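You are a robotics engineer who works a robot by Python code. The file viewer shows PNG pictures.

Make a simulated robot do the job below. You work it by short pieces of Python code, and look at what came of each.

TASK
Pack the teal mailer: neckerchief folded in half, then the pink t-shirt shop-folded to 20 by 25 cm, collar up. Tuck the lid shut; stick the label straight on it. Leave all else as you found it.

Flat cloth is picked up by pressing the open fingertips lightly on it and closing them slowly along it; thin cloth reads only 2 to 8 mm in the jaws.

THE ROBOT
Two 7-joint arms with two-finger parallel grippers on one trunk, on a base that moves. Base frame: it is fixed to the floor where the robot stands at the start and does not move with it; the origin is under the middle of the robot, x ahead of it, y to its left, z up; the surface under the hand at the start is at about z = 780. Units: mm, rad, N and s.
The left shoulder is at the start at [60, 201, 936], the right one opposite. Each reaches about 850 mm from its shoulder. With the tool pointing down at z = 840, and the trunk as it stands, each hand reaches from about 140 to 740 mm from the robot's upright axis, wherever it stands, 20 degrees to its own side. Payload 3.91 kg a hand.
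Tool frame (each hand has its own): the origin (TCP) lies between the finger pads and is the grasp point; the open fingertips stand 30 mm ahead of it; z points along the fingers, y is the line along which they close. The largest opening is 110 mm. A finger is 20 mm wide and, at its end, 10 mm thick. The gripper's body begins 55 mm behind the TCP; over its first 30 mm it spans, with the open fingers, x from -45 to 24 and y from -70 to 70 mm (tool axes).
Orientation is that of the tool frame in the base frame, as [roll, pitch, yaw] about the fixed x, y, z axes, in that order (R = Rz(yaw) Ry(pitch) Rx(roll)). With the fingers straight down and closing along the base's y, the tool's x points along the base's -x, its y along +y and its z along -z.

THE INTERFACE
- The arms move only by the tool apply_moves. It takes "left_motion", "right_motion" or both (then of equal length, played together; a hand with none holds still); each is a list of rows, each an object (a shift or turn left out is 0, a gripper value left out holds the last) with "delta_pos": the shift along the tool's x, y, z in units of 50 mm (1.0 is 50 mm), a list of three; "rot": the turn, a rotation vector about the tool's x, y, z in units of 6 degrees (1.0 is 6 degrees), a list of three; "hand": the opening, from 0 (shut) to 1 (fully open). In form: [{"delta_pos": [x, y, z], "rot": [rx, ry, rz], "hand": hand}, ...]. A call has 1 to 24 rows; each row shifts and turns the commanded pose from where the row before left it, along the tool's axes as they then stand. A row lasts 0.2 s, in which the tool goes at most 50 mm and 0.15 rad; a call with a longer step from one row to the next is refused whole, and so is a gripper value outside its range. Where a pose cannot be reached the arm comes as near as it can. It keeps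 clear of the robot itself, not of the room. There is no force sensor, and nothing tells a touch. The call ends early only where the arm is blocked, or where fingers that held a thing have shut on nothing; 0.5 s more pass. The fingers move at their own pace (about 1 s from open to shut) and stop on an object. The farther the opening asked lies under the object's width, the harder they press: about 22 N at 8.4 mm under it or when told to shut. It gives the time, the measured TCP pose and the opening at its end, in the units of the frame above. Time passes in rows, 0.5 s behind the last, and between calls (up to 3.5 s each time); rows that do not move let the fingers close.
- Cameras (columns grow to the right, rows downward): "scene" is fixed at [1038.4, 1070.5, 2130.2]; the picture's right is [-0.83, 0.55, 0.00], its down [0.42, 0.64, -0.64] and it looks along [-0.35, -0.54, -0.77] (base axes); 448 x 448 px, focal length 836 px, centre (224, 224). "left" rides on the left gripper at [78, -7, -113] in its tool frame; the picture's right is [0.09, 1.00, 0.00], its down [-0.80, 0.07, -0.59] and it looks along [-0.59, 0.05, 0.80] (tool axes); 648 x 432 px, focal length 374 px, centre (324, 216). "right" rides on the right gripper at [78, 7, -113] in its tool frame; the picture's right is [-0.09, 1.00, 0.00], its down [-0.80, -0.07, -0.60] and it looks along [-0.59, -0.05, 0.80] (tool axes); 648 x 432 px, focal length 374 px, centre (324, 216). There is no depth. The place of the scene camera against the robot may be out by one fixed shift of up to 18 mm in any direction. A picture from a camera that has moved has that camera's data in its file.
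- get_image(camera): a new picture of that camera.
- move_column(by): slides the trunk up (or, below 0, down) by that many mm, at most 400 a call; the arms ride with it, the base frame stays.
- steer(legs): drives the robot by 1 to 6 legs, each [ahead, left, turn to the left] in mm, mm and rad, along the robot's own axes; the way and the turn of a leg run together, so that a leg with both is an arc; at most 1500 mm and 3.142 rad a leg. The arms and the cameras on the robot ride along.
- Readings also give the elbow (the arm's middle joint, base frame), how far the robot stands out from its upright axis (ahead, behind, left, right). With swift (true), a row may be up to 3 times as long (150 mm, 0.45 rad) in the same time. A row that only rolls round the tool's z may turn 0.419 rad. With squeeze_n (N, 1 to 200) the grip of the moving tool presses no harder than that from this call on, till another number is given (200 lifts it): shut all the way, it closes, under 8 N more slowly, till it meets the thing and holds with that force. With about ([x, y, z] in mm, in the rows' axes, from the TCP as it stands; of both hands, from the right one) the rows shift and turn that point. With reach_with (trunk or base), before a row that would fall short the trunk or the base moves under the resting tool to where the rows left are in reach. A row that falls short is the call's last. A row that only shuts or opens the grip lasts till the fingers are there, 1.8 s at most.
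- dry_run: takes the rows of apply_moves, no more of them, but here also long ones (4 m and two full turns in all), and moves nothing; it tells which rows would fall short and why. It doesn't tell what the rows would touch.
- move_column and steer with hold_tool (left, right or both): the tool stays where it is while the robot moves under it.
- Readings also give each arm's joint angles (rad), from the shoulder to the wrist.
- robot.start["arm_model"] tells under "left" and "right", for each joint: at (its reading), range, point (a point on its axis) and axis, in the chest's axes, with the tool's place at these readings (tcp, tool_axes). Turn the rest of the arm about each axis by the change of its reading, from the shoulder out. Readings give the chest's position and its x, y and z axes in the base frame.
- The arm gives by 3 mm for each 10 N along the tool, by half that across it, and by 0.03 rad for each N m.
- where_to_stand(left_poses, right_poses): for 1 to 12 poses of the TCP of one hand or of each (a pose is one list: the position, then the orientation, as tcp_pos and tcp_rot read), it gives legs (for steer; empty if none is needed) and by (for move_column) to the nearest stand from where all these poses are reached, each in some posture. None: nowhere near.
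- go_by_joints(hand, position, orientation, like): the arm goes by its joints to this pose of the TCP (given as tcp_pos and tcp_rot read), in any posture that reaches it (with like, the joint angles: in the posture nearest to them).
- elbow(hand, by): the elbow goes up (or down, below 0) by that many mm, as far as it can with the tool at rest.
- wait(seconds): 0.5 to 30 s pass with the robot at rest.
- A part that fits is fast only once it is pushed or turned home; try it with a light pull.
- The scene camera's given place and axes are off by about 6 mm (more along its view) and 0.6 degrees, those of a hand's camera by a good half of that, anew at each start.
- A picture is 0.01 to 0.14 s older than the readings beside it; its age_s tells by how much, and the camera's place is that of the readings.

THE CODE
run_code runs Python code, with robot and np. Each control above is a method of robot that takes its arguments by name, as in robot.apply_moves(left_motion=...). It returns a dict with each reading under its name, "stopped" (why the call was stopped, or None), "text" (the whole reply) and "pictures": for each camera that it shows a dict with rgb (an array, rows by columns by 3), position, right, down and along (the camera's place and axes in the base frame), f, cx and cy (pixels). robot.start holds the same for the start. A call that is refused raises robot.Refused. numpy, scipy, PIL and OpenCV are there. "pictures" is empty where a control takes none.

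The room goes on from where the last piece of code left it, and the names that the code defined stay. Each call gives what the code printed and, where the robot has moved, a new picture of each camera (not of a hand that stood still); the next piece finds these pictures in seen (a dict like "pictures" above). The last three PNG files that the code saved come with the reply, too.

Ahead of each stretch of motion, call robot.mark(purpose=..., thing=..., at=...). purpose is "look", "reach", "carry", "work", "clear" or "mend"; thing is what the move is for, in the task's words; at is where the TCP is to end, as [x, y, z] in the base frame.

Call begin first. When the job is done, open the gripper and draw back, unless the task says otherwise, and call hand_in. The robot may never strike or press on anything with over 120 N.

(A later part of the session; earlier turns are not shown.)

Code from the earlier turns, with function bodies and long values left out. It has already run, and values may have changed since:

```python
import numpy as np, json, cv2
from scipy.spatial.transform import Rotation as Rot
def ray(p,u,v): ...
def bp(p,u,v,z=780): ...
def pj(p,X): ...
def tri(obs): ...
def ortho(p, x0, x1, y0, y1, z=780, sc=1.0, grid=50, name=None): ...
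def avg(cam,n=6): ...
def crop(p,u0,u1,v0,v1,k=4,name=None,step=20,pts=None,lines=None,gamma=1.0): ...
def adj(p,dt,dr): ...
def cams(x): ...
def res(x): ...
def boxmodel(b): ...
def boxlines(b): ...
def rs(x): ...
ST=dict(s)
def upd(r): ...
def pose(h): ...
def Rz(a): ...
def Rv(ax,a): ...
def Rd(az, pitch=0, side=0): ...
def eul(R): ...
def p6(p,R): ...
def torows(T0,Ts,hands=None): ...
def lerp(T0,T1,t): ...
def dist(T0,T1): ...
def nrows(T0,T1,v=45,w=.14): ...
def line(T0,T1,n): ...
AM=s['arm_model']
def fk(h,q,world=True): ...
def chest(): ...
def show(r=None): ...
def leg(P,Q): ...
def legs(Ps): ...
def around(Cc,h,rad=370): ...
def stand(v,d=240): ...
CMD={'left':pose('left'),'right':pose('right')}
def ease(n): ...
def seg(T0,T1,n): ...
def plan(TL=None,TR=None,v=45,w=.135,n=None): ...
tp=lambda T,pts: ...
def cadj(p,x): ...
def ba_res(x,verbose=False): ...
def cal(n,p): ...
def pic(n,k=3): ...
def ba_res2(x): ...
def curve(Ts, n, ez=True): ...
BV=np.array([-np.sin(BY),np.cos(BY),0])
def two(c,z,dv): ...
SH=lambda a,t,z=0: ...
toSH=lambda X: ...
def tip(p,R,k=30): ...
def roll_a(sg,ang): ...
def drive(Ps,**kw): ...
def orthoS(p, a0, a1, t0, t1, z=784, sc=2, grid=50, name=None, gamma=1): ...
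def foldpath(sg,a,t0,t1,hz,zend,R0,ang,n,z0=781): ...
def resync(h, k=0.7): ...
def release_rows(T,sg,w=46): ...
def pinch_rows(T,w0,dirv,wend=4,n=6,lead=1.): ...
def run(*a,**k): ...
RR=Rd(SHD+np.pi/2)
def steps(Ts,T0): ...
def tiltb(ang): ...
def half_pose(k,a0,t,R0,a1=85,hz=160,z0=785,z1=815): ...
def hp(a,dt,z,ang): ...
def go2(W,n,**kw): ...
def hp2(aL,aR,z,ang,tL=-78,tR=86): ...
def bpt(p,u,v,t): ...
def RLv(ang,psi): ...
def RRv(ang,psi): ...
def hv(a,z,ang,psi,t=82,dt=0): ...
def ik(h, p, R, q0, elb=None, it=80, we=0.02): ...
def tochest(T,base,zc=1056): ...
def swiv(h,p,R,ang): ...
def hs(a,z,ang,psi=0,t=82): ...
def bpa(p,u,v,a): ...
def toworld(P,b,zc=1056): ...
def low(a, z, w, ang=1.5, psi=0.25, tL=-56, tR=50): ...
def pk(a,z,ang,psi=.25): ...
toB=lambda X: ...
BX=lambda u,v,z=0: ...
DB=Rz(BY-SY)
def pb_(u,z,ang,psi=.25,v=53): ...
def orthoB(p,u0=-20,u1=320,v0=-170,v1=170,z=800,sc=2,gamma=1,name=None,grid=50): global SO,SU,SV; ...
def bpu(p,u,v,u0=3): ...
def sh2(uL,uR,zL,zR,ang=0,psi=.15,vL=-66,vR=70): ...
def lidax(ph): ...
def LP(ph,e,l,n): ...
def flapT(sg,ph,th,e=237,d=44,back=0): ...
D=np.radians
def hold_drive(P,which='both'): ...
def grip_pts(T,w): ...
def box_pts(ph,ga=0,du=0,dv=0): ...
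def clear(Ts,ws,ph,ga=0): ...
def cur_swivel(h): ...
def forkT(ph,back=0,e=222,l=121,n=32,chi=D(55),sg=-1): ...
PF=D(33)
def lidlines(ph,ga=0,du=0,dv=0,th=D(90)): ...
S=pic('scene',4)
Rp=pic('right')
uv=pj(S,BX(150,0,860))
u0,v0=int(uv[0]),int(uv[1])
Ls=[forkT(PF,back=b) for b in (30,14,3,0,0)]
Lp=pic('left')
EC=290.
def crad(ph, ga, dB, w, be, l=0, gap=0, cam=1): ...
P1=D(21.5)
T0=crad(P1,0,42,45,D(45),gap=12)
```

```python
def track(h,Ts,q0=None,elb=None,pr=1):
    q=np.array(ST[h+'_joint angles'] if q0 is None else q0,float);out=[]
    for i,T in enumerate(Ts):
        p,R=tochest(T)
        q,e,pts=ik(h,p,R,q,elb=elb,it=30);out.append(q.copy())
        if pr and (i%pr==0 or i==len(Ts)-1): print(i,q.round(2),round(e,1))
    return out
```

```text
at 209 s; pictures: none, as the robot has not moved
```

```python
def track(h,Ts,q0=None,sw=None,pr=1,base=None,zc=None):
    q=np.array(ST[h+'_joint angles'] if q0 is None else q0,float);out=[]
    base=ST['robot x, y, heading'] if base is None else base;zc=ST['chest position'][2] if zc is None else zc
    rg=np.array(AM[h]['range'])
    for i,T in enumerate(Ts):
        p,R=tochest(T,base,zc)
        q,e,pts=ik(h,p,R,q,elb=None if sw is None else swiv(h,p,R,sw),it=40);out.append(q.copy())
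        m=np.minimum(q-rg[:,0],rg[:,1]-q)
        if pr and (i%pr==0 or i==len(Ts)-1): print(i,q.round(2),round(e,1),'margin',m.min().round(2),'J',m.argmin()+1,'el',toworld(pts[3],base,zc).round())
    return out
Tb=flapT(1,PF,D(95),back=55)
for cam in(1,-1):
    print('cam',cam)
    T0=crad(P1,0,42,45,D(45),gap=12,cam=cam)
    Tm=(toB(Tb[0])*0+BX(335,130,1020),lerp(Tb,T0,.4)[1])
    path=[Tb]+curve([Tb,Tm,T0],10)+[crad(P1,D(g),42,45,D(45+25*g/130),cam=cam) for g in(0,30,60,90,130)]+[crad(D(p),D(105),30,45,D(p+50),cam=cam) for p in(15,9)]
    track('right',path,pr=2)
```

```text
cam 1
0 [-0.15  0.71  0.07  2.2  -2.76  1.1   2.72] 0.0 margin 0.1 J 5 el [ 958.  582. 1306.]
2 [-0.19  0.51  0.02  2.24 -2.77  0.78  2.46] 0.0 margin 0.09 J 5 el [1011.  602. 1342.]
4 [-0.35  0.35 -0.16  2.18 -2.61  0.34  1.97] 0.0 margin 0.25 J 5 el [1065.  608. 1366.]
6 [-1.04  0.53 -0.96  2.01 -2.23 -0.17  1.47] 0.0 margin 0.63 J 5 el [1098.  502. 1379.]
8 [-1.2   0.84 -1.17  1.75 -2.43 -0.59  1.58] 0.0 margin 0.43 J 5 el [1104.  395. 1346.]
10 [-1.17  1.03 -1.16  1.45 -2.57 -0.87  1.61] 0.0 margin 0.29 J 5 el [1087.  346. 1309.]
12 [-1.23  1.04 -1.13  1.63 -2.51 -0.62  1.58] 0.0 margin 0.35 J 5 el [1104.  339. 1309.]
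14 [-1.19  1.08 -1.01  1.74 -2.41 -0.23  1.5 ] 0.0 margin 0.45 J 5 el [1090.  331. 1298.]
16 [-1.12  1.07 -0.84  1.84 -2.38  0.13  1.46] 0.0 margin 0.48 J 5 el [1073.  339. 1297.]
17 [-1.06  1.1  -0.74  1.85 -2.4   0.23  1.48] 0.0 margin 0.46 J 5 el [1052.  339. 1287.]
cam -1
0 [-0.15  0.71  0.07  2.2  -2.76  1.1   2.72] 0.0 margin 0.1 J 5 el [ 958.  582. 1306.]
2 [-0.21  0.57  0.15  2.2  -2.4   0.97  2.71] 0.0 margin 0.29 J 7 el [ 995.  591. 1334.]
4 [-0.25  0.46  0.19  2.11 -1.91  0.84  2.62] 0.0 margin 0.39 J 7 el [1029.  601. 1351.]
6 [-0.26  0.47  0.24  1.94 -1.46  0.83  2.51] 0.0 margin 0.49 J 7 el [1026.  598. 1351.]
8 [-0.28  0.59  0.32  1.69 -1.1   0.93  2.51] 0.0 margin 0.49 J 7 el [ 995.  576. 1336.]
10 [-0.3   0.73  0.36  1.45 -0.91  1.02  2.57] 0.0 margin 0.43 J 7 el [ 963.  548. 1314.]
12 [-0.35  0.71  0.28  1.63 -1.08  0.83  2.79] 0.0 margin 0.21 J 7 el [ 972.  542. 1320.]
14 [-0.46  0.78  0.08  1.74 -1.49  0.63  3.23] 0.0 margin -0.23 J 7 el [ 971.  509. 1317.]
16 [-0.54  0.84 -0.03  1.84 -1.95  0.65  3.74] 0.0 margin -0.74 J 7 el [ 969.  480. 1310.]
17 [-0.52  0.91 -0.03  1.85 -2.06  0.67  3.86] 0.0 margin -0.86 J 7 el [ 954.  470. 1294.]
at 209 s; pictures: none, as the robot has not moved
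```

```python
cam=1
T0=crad(P1,0,42,45,D(45),gap=12,cam=cam)
Tm=(BX(335,130,1020),lerp(Tb,T0,.4)[1])
fold=[crad(P1,D(g),42,45,D(45+25*g/130),cam=cam) for g in(0,30,60,90,130)]+[crad(D(p),D(105),30,45,D(p+50),cam=cam) for p in(15,9)]
path=[Tb]+curve([Tb,Tm,T0],12)+fold
for sw in(0.0,.5,1.0):
    print('sw',sw);track('right',[T0]+fold,q0=[-0.3,0.73,0.36,1.45,-0.91,1.02,-0.57],sw=sw,pr=2)
run(R=path,dry=True)
```

```text
sw 0.0
0 [-0.83  0.75 -0.47  1.45 -0.25  0.8  -0.98] 0.0 margin 1.2 J 6 el [1033.  457. 1345.]
2 [-0.86  0.75 -0.46  1.63 -0.44  0.57 -0.76] 0.0 margin 1.02 J 4 el [1040.  454. 1347.]
4 [-0.83  0.82 -0.42  1.74 -1.14  0.36 -0.06] 0.0 margin 0.91 J 4 el [1022.  438. 1333.]
6 [-0.81  0.89 -0.39  1.84 -1.94  0.43  0.76] 0.0 margin 0.81 J 4 el [1011.  423. 1319.]
7 [-0.78  0.96 -0.37  1.85 -2.08  0.47  0.93] 0.0 margin 0.78 J 5 el [ 997.  411. 1304.]
sw 0.5
0 [-0.36  0.72  0.27  1.45 -0.85  0.98 -0.6 ] 0.0 margin 1.02 J 6 el [ 971.  539. 1320.]
2 [-0.34  0.71  0.29  1.63 -1.09  0.84 -0.34] 0.0 margin 1.02 J 4 el [ 970.  544. 1319.]
4 [-0.32  0.79  0.27  1.74 -1.59  0.74  0.1 ] 0.0 margin 0.91 J 4 el [ 951.  533. 1303.]
6 [-0.32  0.86  0.26  1.84 -2.    0.81  0.49] 0.0 margin 0.81 J 4 el [ 937.  522. 1288.]
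7 [-0.31  0.93  0.24  1.85 -2.09  0.83  0.59] 0.0 margin 0.77 J 5 el [ 924.  512. 1272.]
sw 1.0
0 [ 0.    0.9   0.91  1.45 -1.29  1.29 -0.42] 0.0 margin 0.72 J 6 el [ 910.  592. 1252.]
2 [ 0.05  0.92  0.92  1.63 -1.49  1.2  -0.22] 0.0 margin 0.81 J 6 el [ 905.  603. 1243.]
4 [ 0.07  0.99  0.87  1.74 -1.85  1.14  0.03] 0.0 margin 0.87 J 6 el [ 890.  600. 1220.]
6 [ 0.08  1.06  0.82  1.84 -2.15  1.18  0.26] 0.0 margin 0.71 J 5 el [ 879.  595. 1201.]
7 [ 0.08  1.12  0.77  1.85 -2.23  1.18  0.32] 0.0 margin 0.63 J 5 el [ 871.  589. 1185.]
every row is in reach
at 209 s; pictures: scene
```

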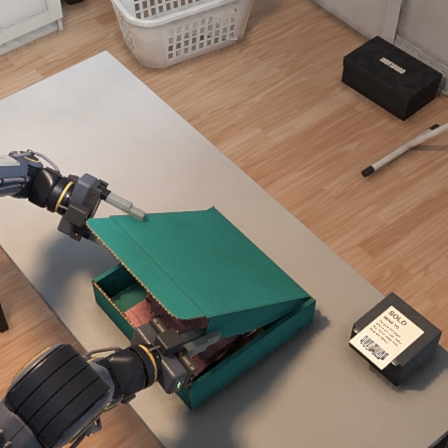

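```python
Tg=CMD['right']
Tb=flapT(1,PF,D(95),back=52)
T0=crad(P1,0,42,45,D(45),gap=10)
# tilt first, roll mostly later
def swingtwist(Ra,Rb,s,t):
    a,b=Ra[:,2],Rb[:,2];ax=np.cross(a,b);an=np.arctan2(np.linalg.norm(ax),a@b);ax/=np.linalg.norm(ax)
    Rs=Rv(ax,an)@Ra;tw=Rot.from_matrix(Rs.T@Rb).as_rotvec()[2]
    return Rv(ax,an*s)@Ra@Rz(tw*t)
print(toB(Tg[0]),toB(Tb[0]),toB(T0[0]))
way=[Tg,flapT(1,PF,D(95),back=28),Tb,(BX(345,158,975),swingtwist(Tb[1],T0[1],.2,.12)),(BX(368,125,1030),swingtwist(Tb[1],T0[1],.55,.42)),(BX(335,50,1058),swingtwist(Tb[1],T0[1],.88,.8)),T0]
Rs=[Tg,Tg]+curve(way,20)
phs=[PF]*6+list(PF+(P1-PF)*ease(9))+[P1]*7
Ls=[forkT(p) for p in phs]
hr=[15]*8+list(np.linspace(15,45,8))+[45]*6
print(steps(Rs,Tg))
print([clear([T],[w],p)[0] for T,w,p in zip(Rs,hr,phs)])
track('right',Rs,pr=3)
run(L=Ls,R=Rs,dry=True)
```

```text
[253.62 131.64 956.09] [303.33 130.39 971.31] [ 295.76   -0.3  1030.35]
[(0, 0.0), (0, 0.0), (17, 0.0), (35, 0.0), (24, 0.11), (22, 0.11), (9, 0.11), (12, 0.11), (15, 0.11), (16, 0.11), (14, 0.11), (11, 0.11), (11, 0.11), (13, 0.11), (14, 0.11), (15, 0.11), (15, 0.11), (15, 0.11), (17, 0.11), (21, 0.11), (24, 0.11), (13, 0.05)]
[(2, 18, 888), (2, 18, 888), (2, 23, 893), (21, 43, 904), (41, 61, 915), (56, 74, 924), (65, 77, 934), (62, 78, 950), (49, 81, 970), (36, 89, 992), (26, 98, 1014), (24, 105, 1029), (27, 112, 1036), (33, 118, 1044), (37, 121, 1052), (38, 122, 1060), (38, 122, 1066), (36, 121, 1071), (32, 117, 1072), (22, 106, 1068), (14, 91, 1060), (11, 83, 1055)]
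0 [-0.12  0.8   0.06  2.01 -2.8   1.    2.7 ] 0.0 margin 0.06 J 5 el [ 934.  576. 1284.]
3 [-0.15  0.71  0.07  2.19 -2.76  1.09  2.72] 0.0 margin 0.1 J 5 el [ 956.  581. 1305.]
6 [-0.2   0.49 -0.01  2.31 -2.65  0.8   2.41] 0.0 margin 0.22 J 5 el [1017.  603. 1345.]
9 [-0.47  0.33 -0.18  2.25 -2.12  0.49  1.71] 0.0 margin 0.4 J 4 el [1077.  601. 1372.]
12 [-0.62  0.3  -0.23  2.1  -1.34  0.48  0.72] 0.0 margin 0.55 J 4 el [1094.  596. 1377.]
15 [-0.54  0.37 -0.08  1.9  -0.94  0.64  0.06] 0.0 margin 0.75 J 4 el [1072.  586. 1372.]
18 [-0.49  0.51  0.05  1.67 -0.78  0.84 -0.36] 0.0 margin 0.99 J 4 el [1032.  560. 1358.]
21 [-0.45  0.71  0.12  1.45 -0.75  0.93 -0.66] 0.0 margin 1.08 J 6 el [ 984.  525. 1329.]
every row is in reach
at 209 s; pictures: scene
```

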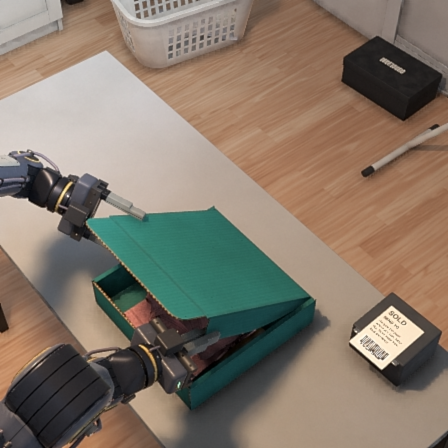

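```python
robot.mark(purpose='reach',thing='tuck flap of the mailer lid',at=T0[0].round().tolist())
r=run(L=Ls[1:],R=Rs[1:],hl=66,hr=hr[1:],frm='cmd')
S=pic('scene',4);Lp=pic('left');Rp=pic('right')
crop(S,60,340,160,440,4,'s.png',lines=lidlines(P1))
crop(Lp,0,648,0,432,2,'l.png',lines=lidlines(P1),step=50)
crop(Rp,0,648,0,432,2,'r.png',lines=lidlines(P1),step=50)
```

```text
stopped: None t 214.6
left [665.0, 146.6, 912.8] [1.798, 0.307, -2.396] w 65.3 q [-0.204, 1.14, -0.806, 1.543, -1.161, -1.48, -0.618] el [921.0, 127.0, 1208.0]
right [709.5, 298.3, 1031.4] [-2.733, 0.003, 1.672] w 44.7 q [-0.431, 0.702, 0.168, 1.456, -0.773, 0.944, -0.642] el [983.0, 531.0, 1328.0]
base [1259.5, 352.2, -3.038] chest [1258.4, 353.2, 1053.8] out [650.0, 290.0, 380.0, 290.0]
left err [-0.2 -0.6 -0.1] 0.005
right err [-0.   0.4  1.1] 0.004
at 215 s; pictures: scene, right, left, s.png, l.png, r.png
```

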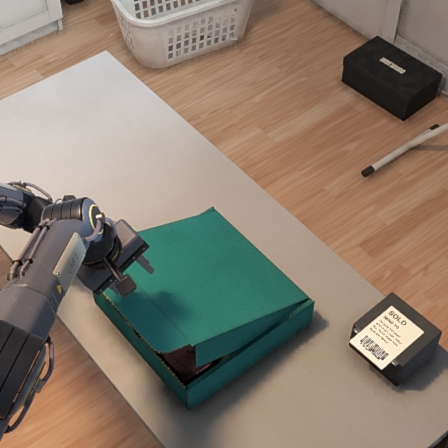

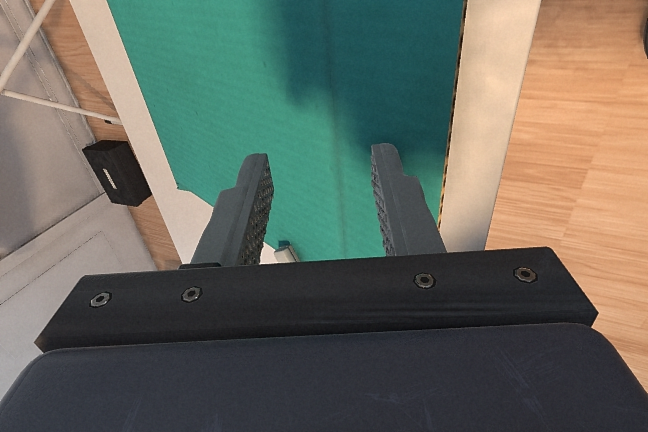

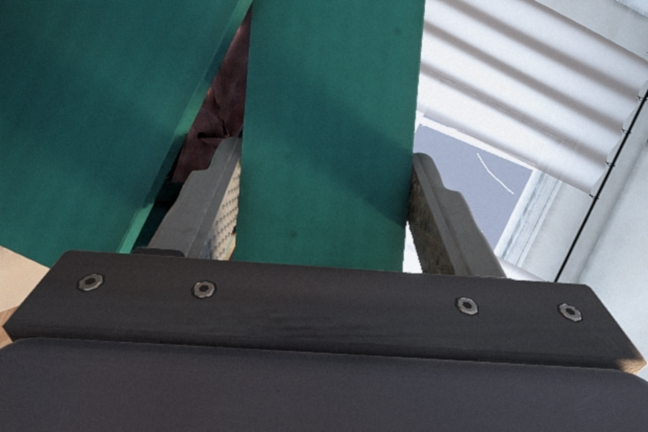

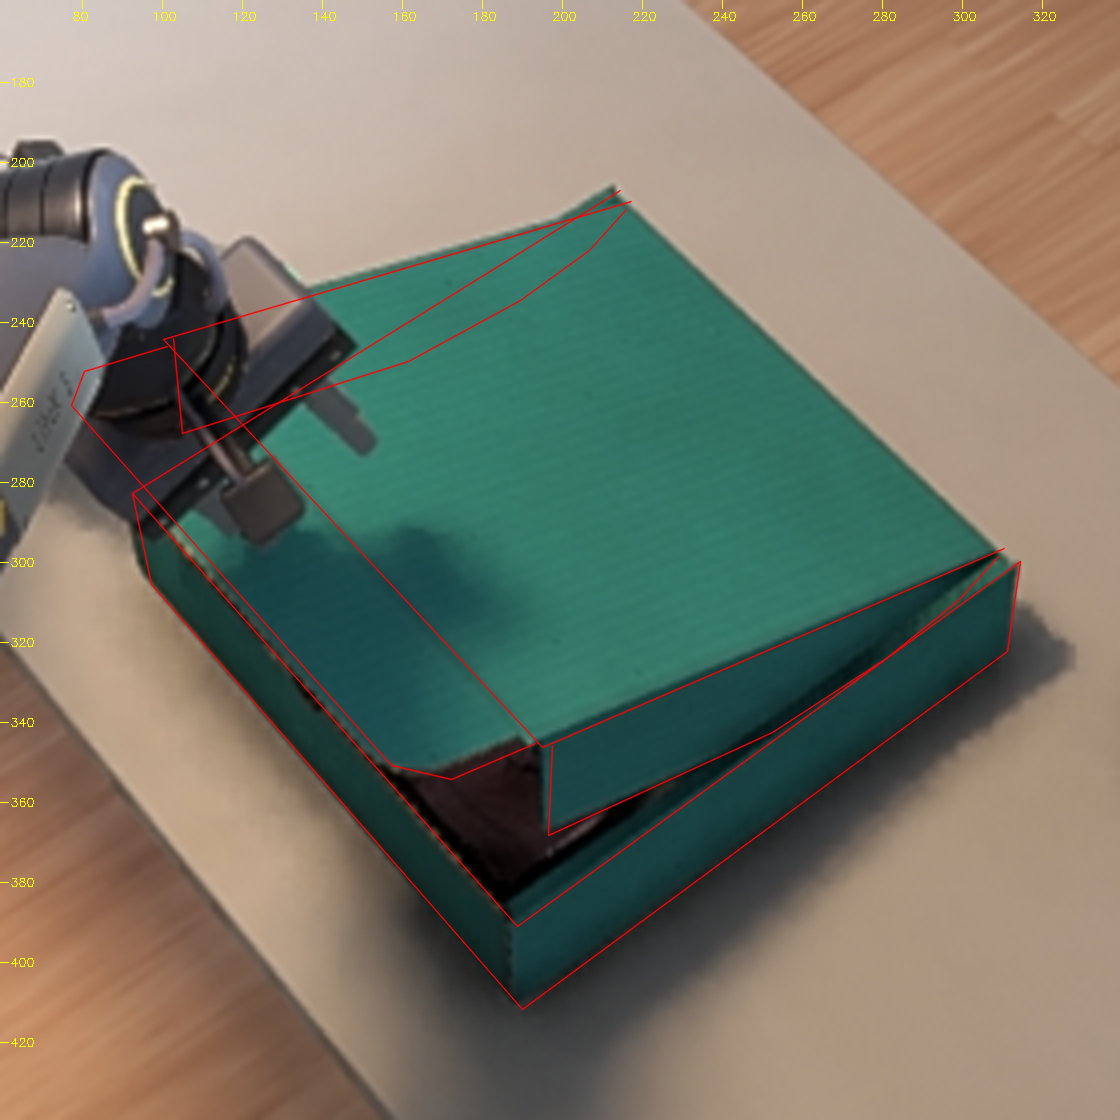

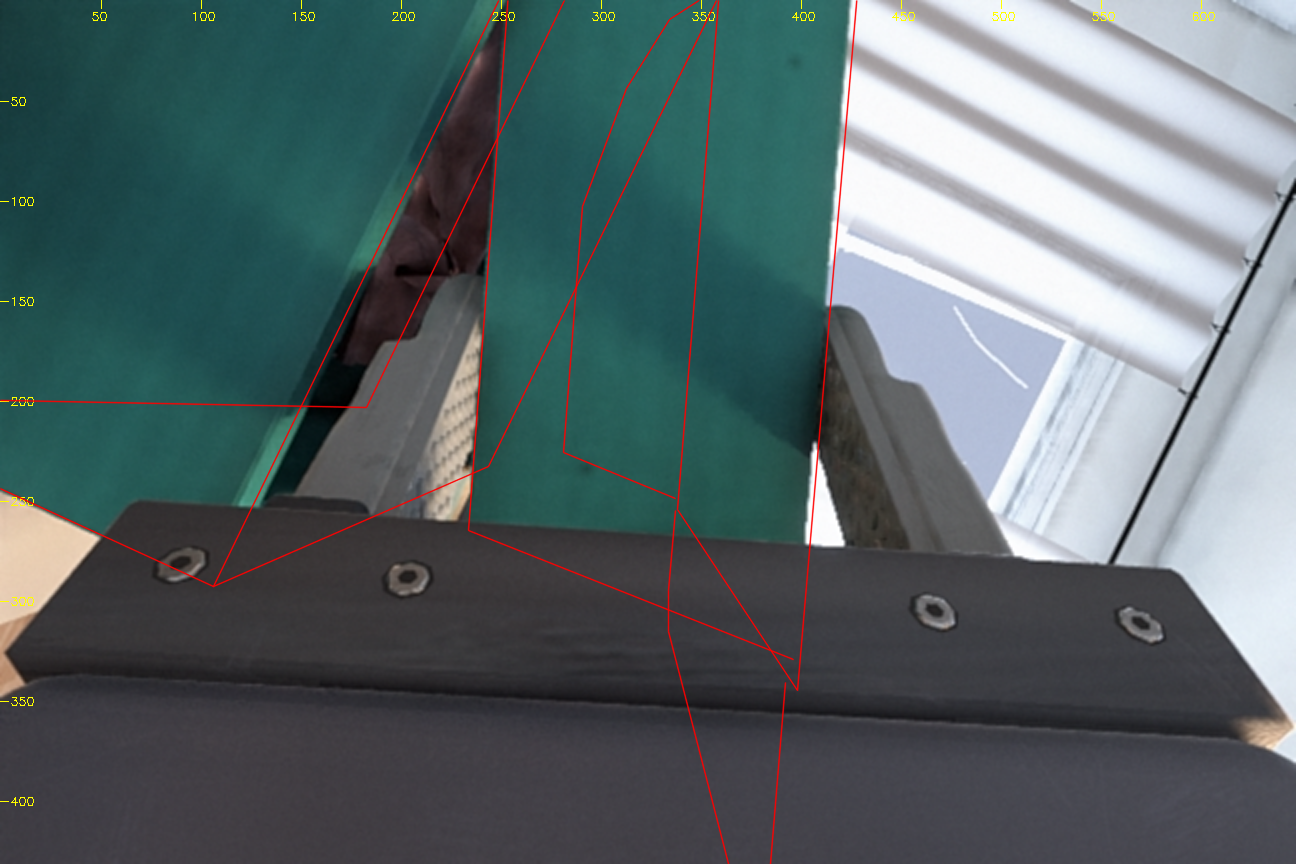

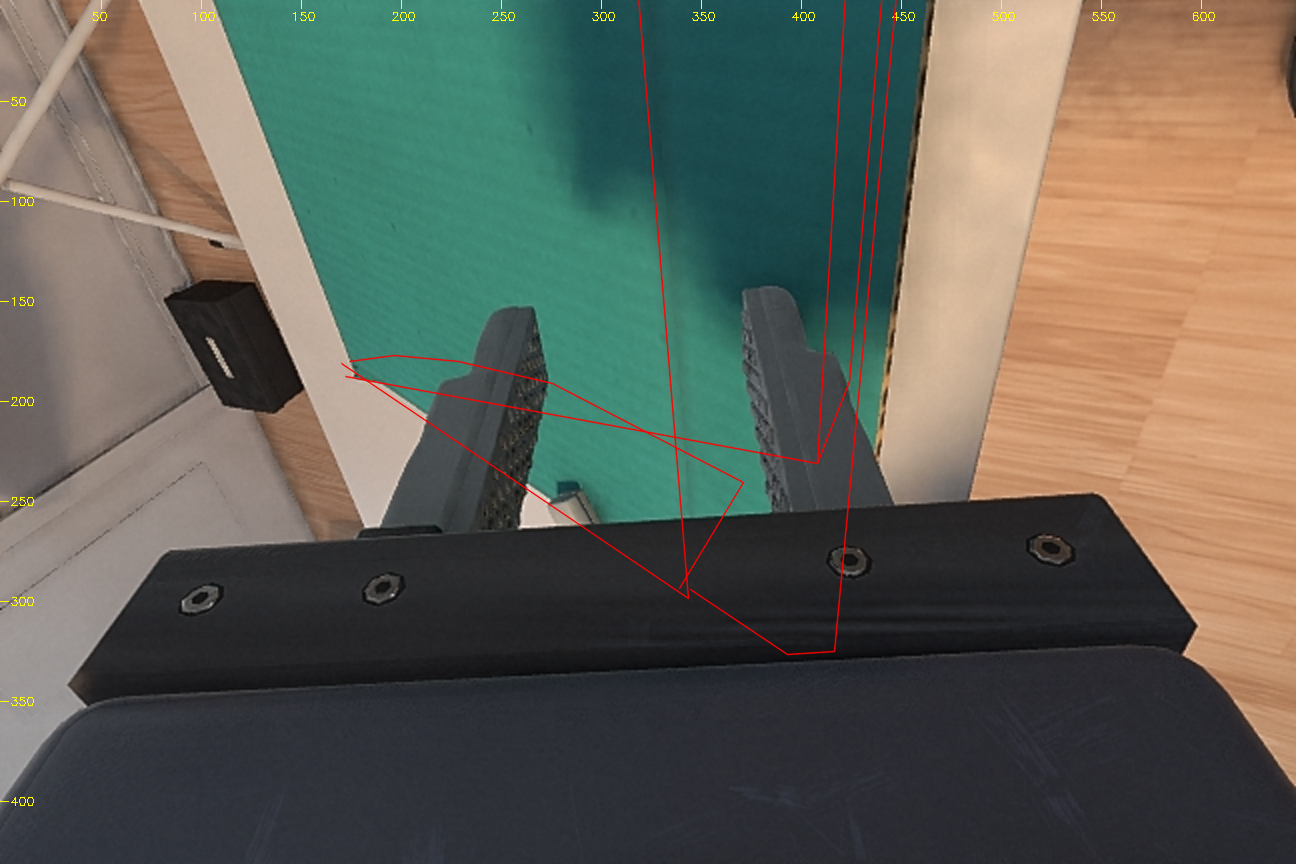

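```python
def ray(p,u,v):
    d=np.array(p['along'])+np.array(p['right'])*(u-p['cx'])/p['f']+np.array(p['down'])*(v-p['cy'])/p['f'];return np.array(p['position']),d/np.linalg.norm(d)
def onlid(p,u,v,ph,n=-1.4):
    E,N=lidax(ph);o,d=ray(p,u,v);O=LP(ph,0,0,0);t=(n-(o-O)@N)/(d@N);X=o+t*d-O
    return np.array([X@E,X@BV,X@N]).round(1)
for nm,(u,v) in dict(cr1=(336,110),cr2=(343,200),cr3=(347,250),tip1=(460,20),tip2=(447,120),tip3=(438,210),h1=(116,10),h2=(170,165),le1=(200,198),le2=(270,247)).items(): print(nm,onlid(Rp,u,v,P1))
for nm,(u,v) in dict(tipR=(158,350.5),tip2=(120,307),crR=(193,344.5),hR=(309,296.5),hL=(216,209),le=(160,225)).items(): print('S',nm,onlid(S,u,v,P1))
crop(Rp,280,500,0,260,4,'r.png',step=20,gamma=.7)
crop(S,130,250,300,420,8,'s.png',step=10,gamma=.7)
```

```text
cr1 [296.1  12.9  -1.4]
cr2 [296.7 -43.2  -1.4]
cr3 [297.3 -83.3  -1.4]
tip1 [359.3  57.7  -1.4]
tip2 [358.7  21.4  -1.4]
tip3 [359.2 -23.2  -1.4]
h1 [30.5 51.  -1.4]
h2 [  21.  -107.9   -1.4]
le1 [  76.5 -131.2   -1.4]
le2 [ 200.  -134.4   -1.4]
S tipR [352.6 116.9  -1.4]
S tip2 [351.3  10.   -1.4]
S crR [290.3 132.3  -1.4]
S hR [  3.  135.8  -1.4]
S hL [   0.7 -140.4   -1.4]
S le [ 147.4 -141.2   -1.4]
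at 215 s; pictures: r.png, s.png
```

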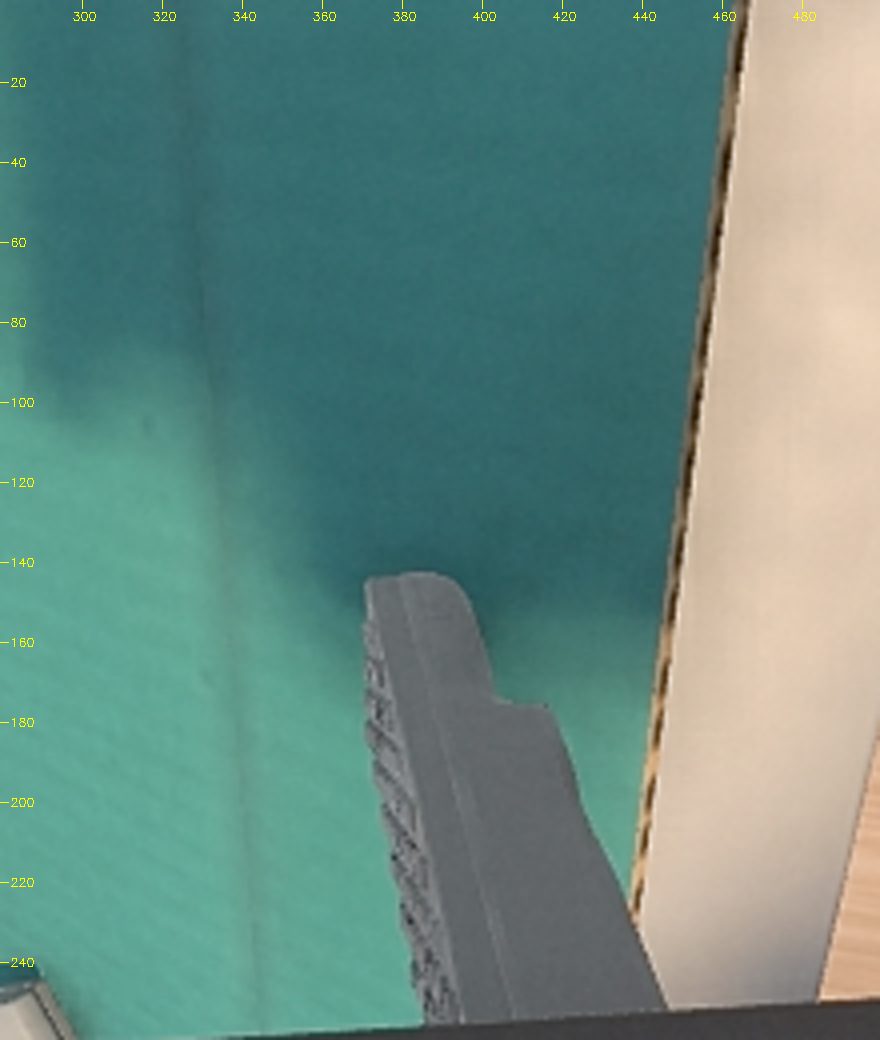

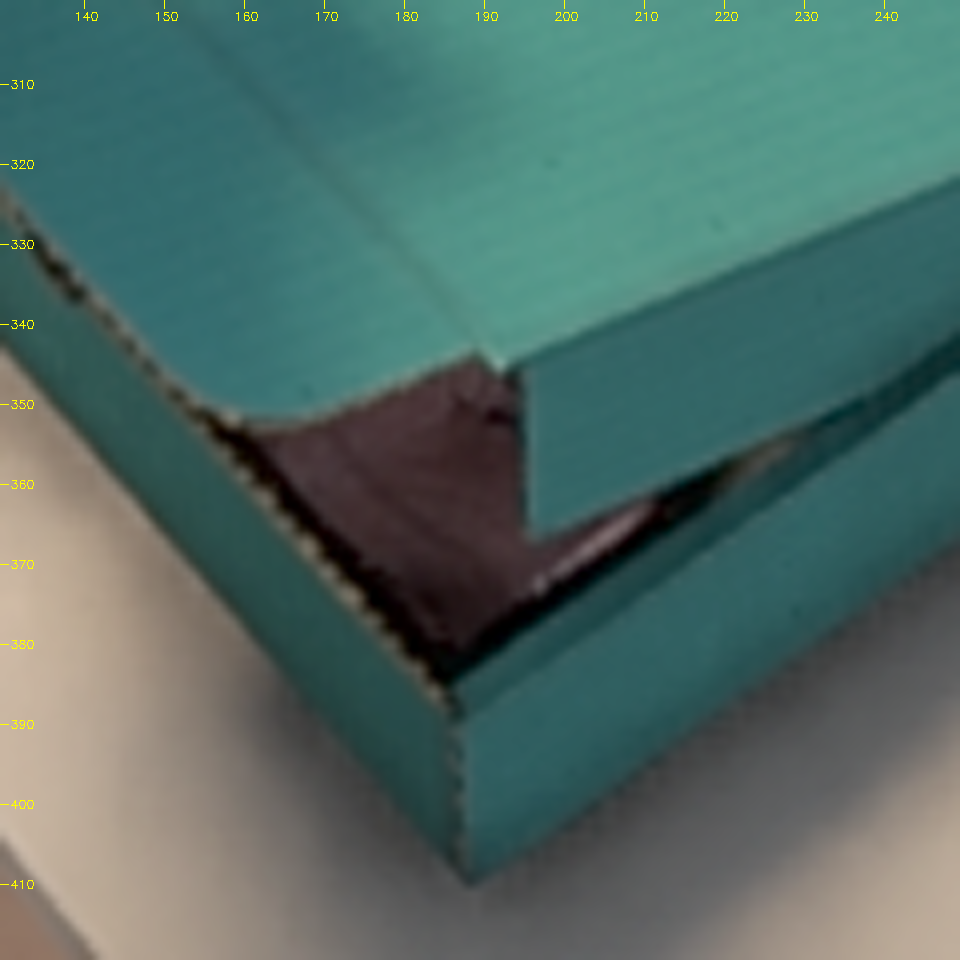

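```python
EC=292.5
gs=-13+(103+13)*ease(11)
be=lambda g: D(45+25*max(g,0)/130)
Rs=[crad(P1,D(g),42,45,be(g)) for g in gs]
print(steps(Rs,CMD['right']))
robot.mark(purpose='work',thing='tuck flap of the mailer lid',at=Rs[-1][0].round().tolist())
r=run(L=[CMD['left']]*len(Rs),R=Rs,hl=60,hr=45,frm='cmd',squeeze_n=7)
S=pic('scene',4);Lp=pic('left');Rp=pic('right')
crop(S,60,340,160,440,4,'s.png',lines=lidlines(P1,D(103)))
crop(Lp,0,648,0,432,2,'l.png',lines=lidlines(P1,D(103)),step=50)
crop(Rp,0,648,0,432,2,'r.png',lines=lidlines(P1,D(103)),step=50,gamma=.8)
```

```text
[(4, 0.0), (10, 0.01), (10, 0.04), (10, 0.04), (10, 0.04), (10, 0.04), (8, 0.04), (8, 0.04), (7, 0.04), (7, 0.04), (4, 0.02)]
stopped: None t 217.3
left [663.6, 144.3, 912.5] [1.784, 0.298, -2.389] w 65.8 q [-0.195, 1.145, -0.801, 1.541, -1.143, -1.484, -0.634] el [920.0, 125.0, 1206.0]
right [702.6, 299.0, 959.9] [-2.391, 0.0, 1.674] w 45.3 q [-0.705, 0.791, -0.25, 1.761, -1.436, 0.449, 0.161] el [1006.0, 465.0, 1331.0]
base [1259.5, 352.2, -3.038] chest [1258.7, 352.9, 1054.1] out [650.0, 290.0, 380.0, 300.0]
left err [-1.6 -2.9 -0.4] 0.015
right err [2.6 2.  1.8] 0.006
at 217 s; pictures: scene, right, s.png, l.png, r.png
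```

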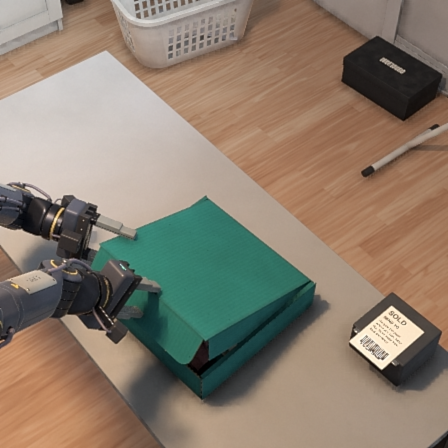

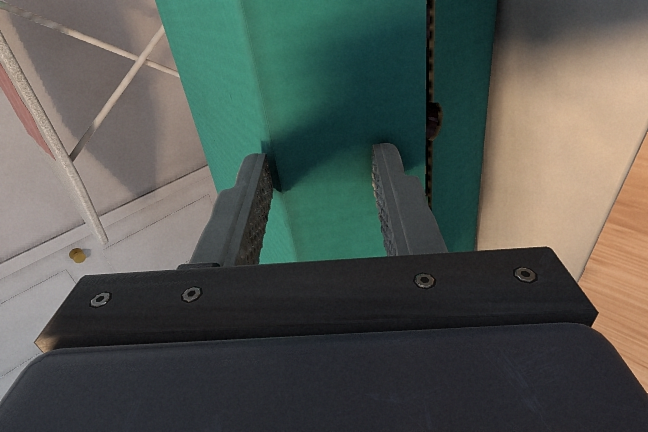

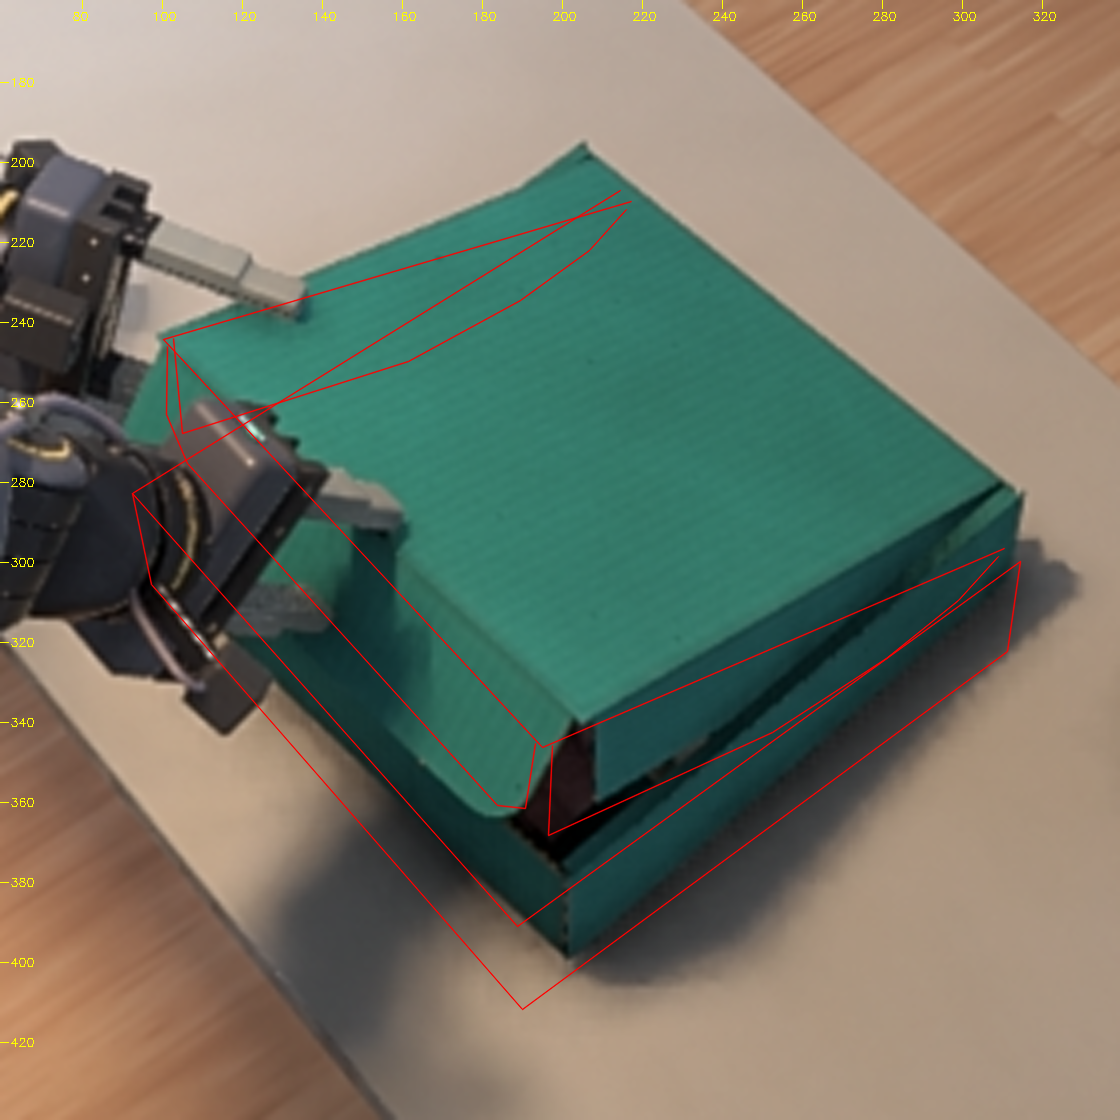

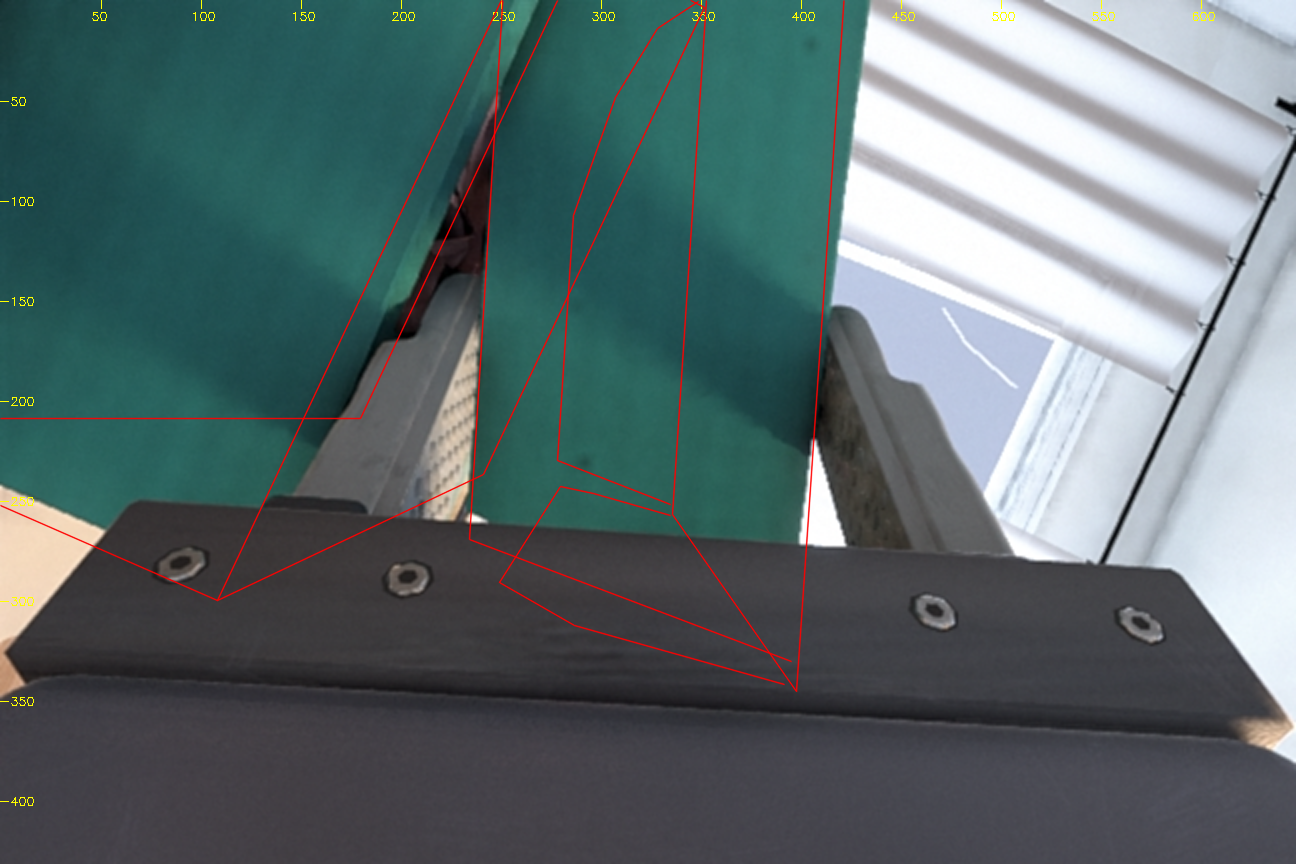

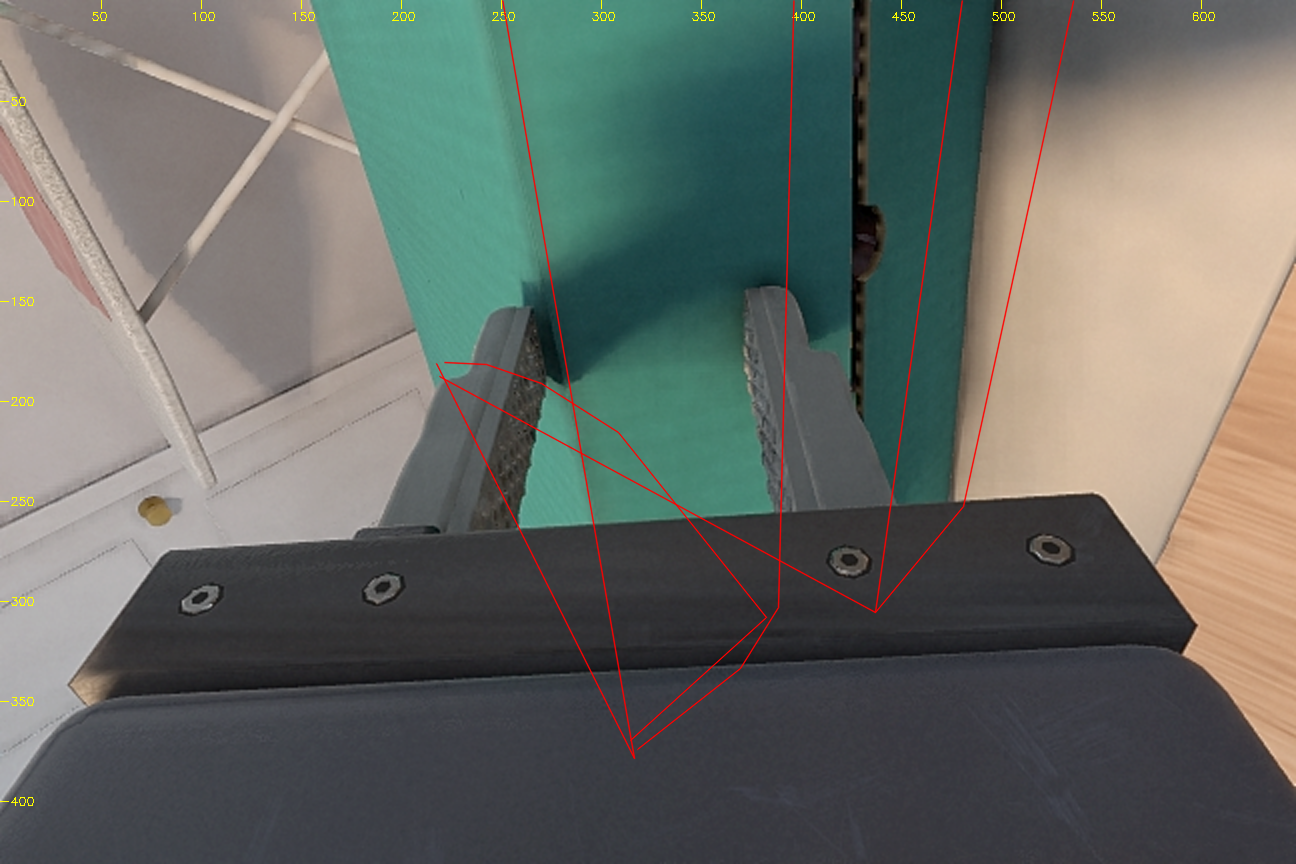

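```python
crop(S,170,330,260,420,7,'s.png',step=10,gamma=.7)
crop(S,80,240,180,340,7,'s2.png',step=10,gamma=.8)
crop(Rp,220,540,0,270,4,'r.png',step=20,gamma=.7)
```

```text
at 217 s; pictures: s.png, s2.png, r.png
```

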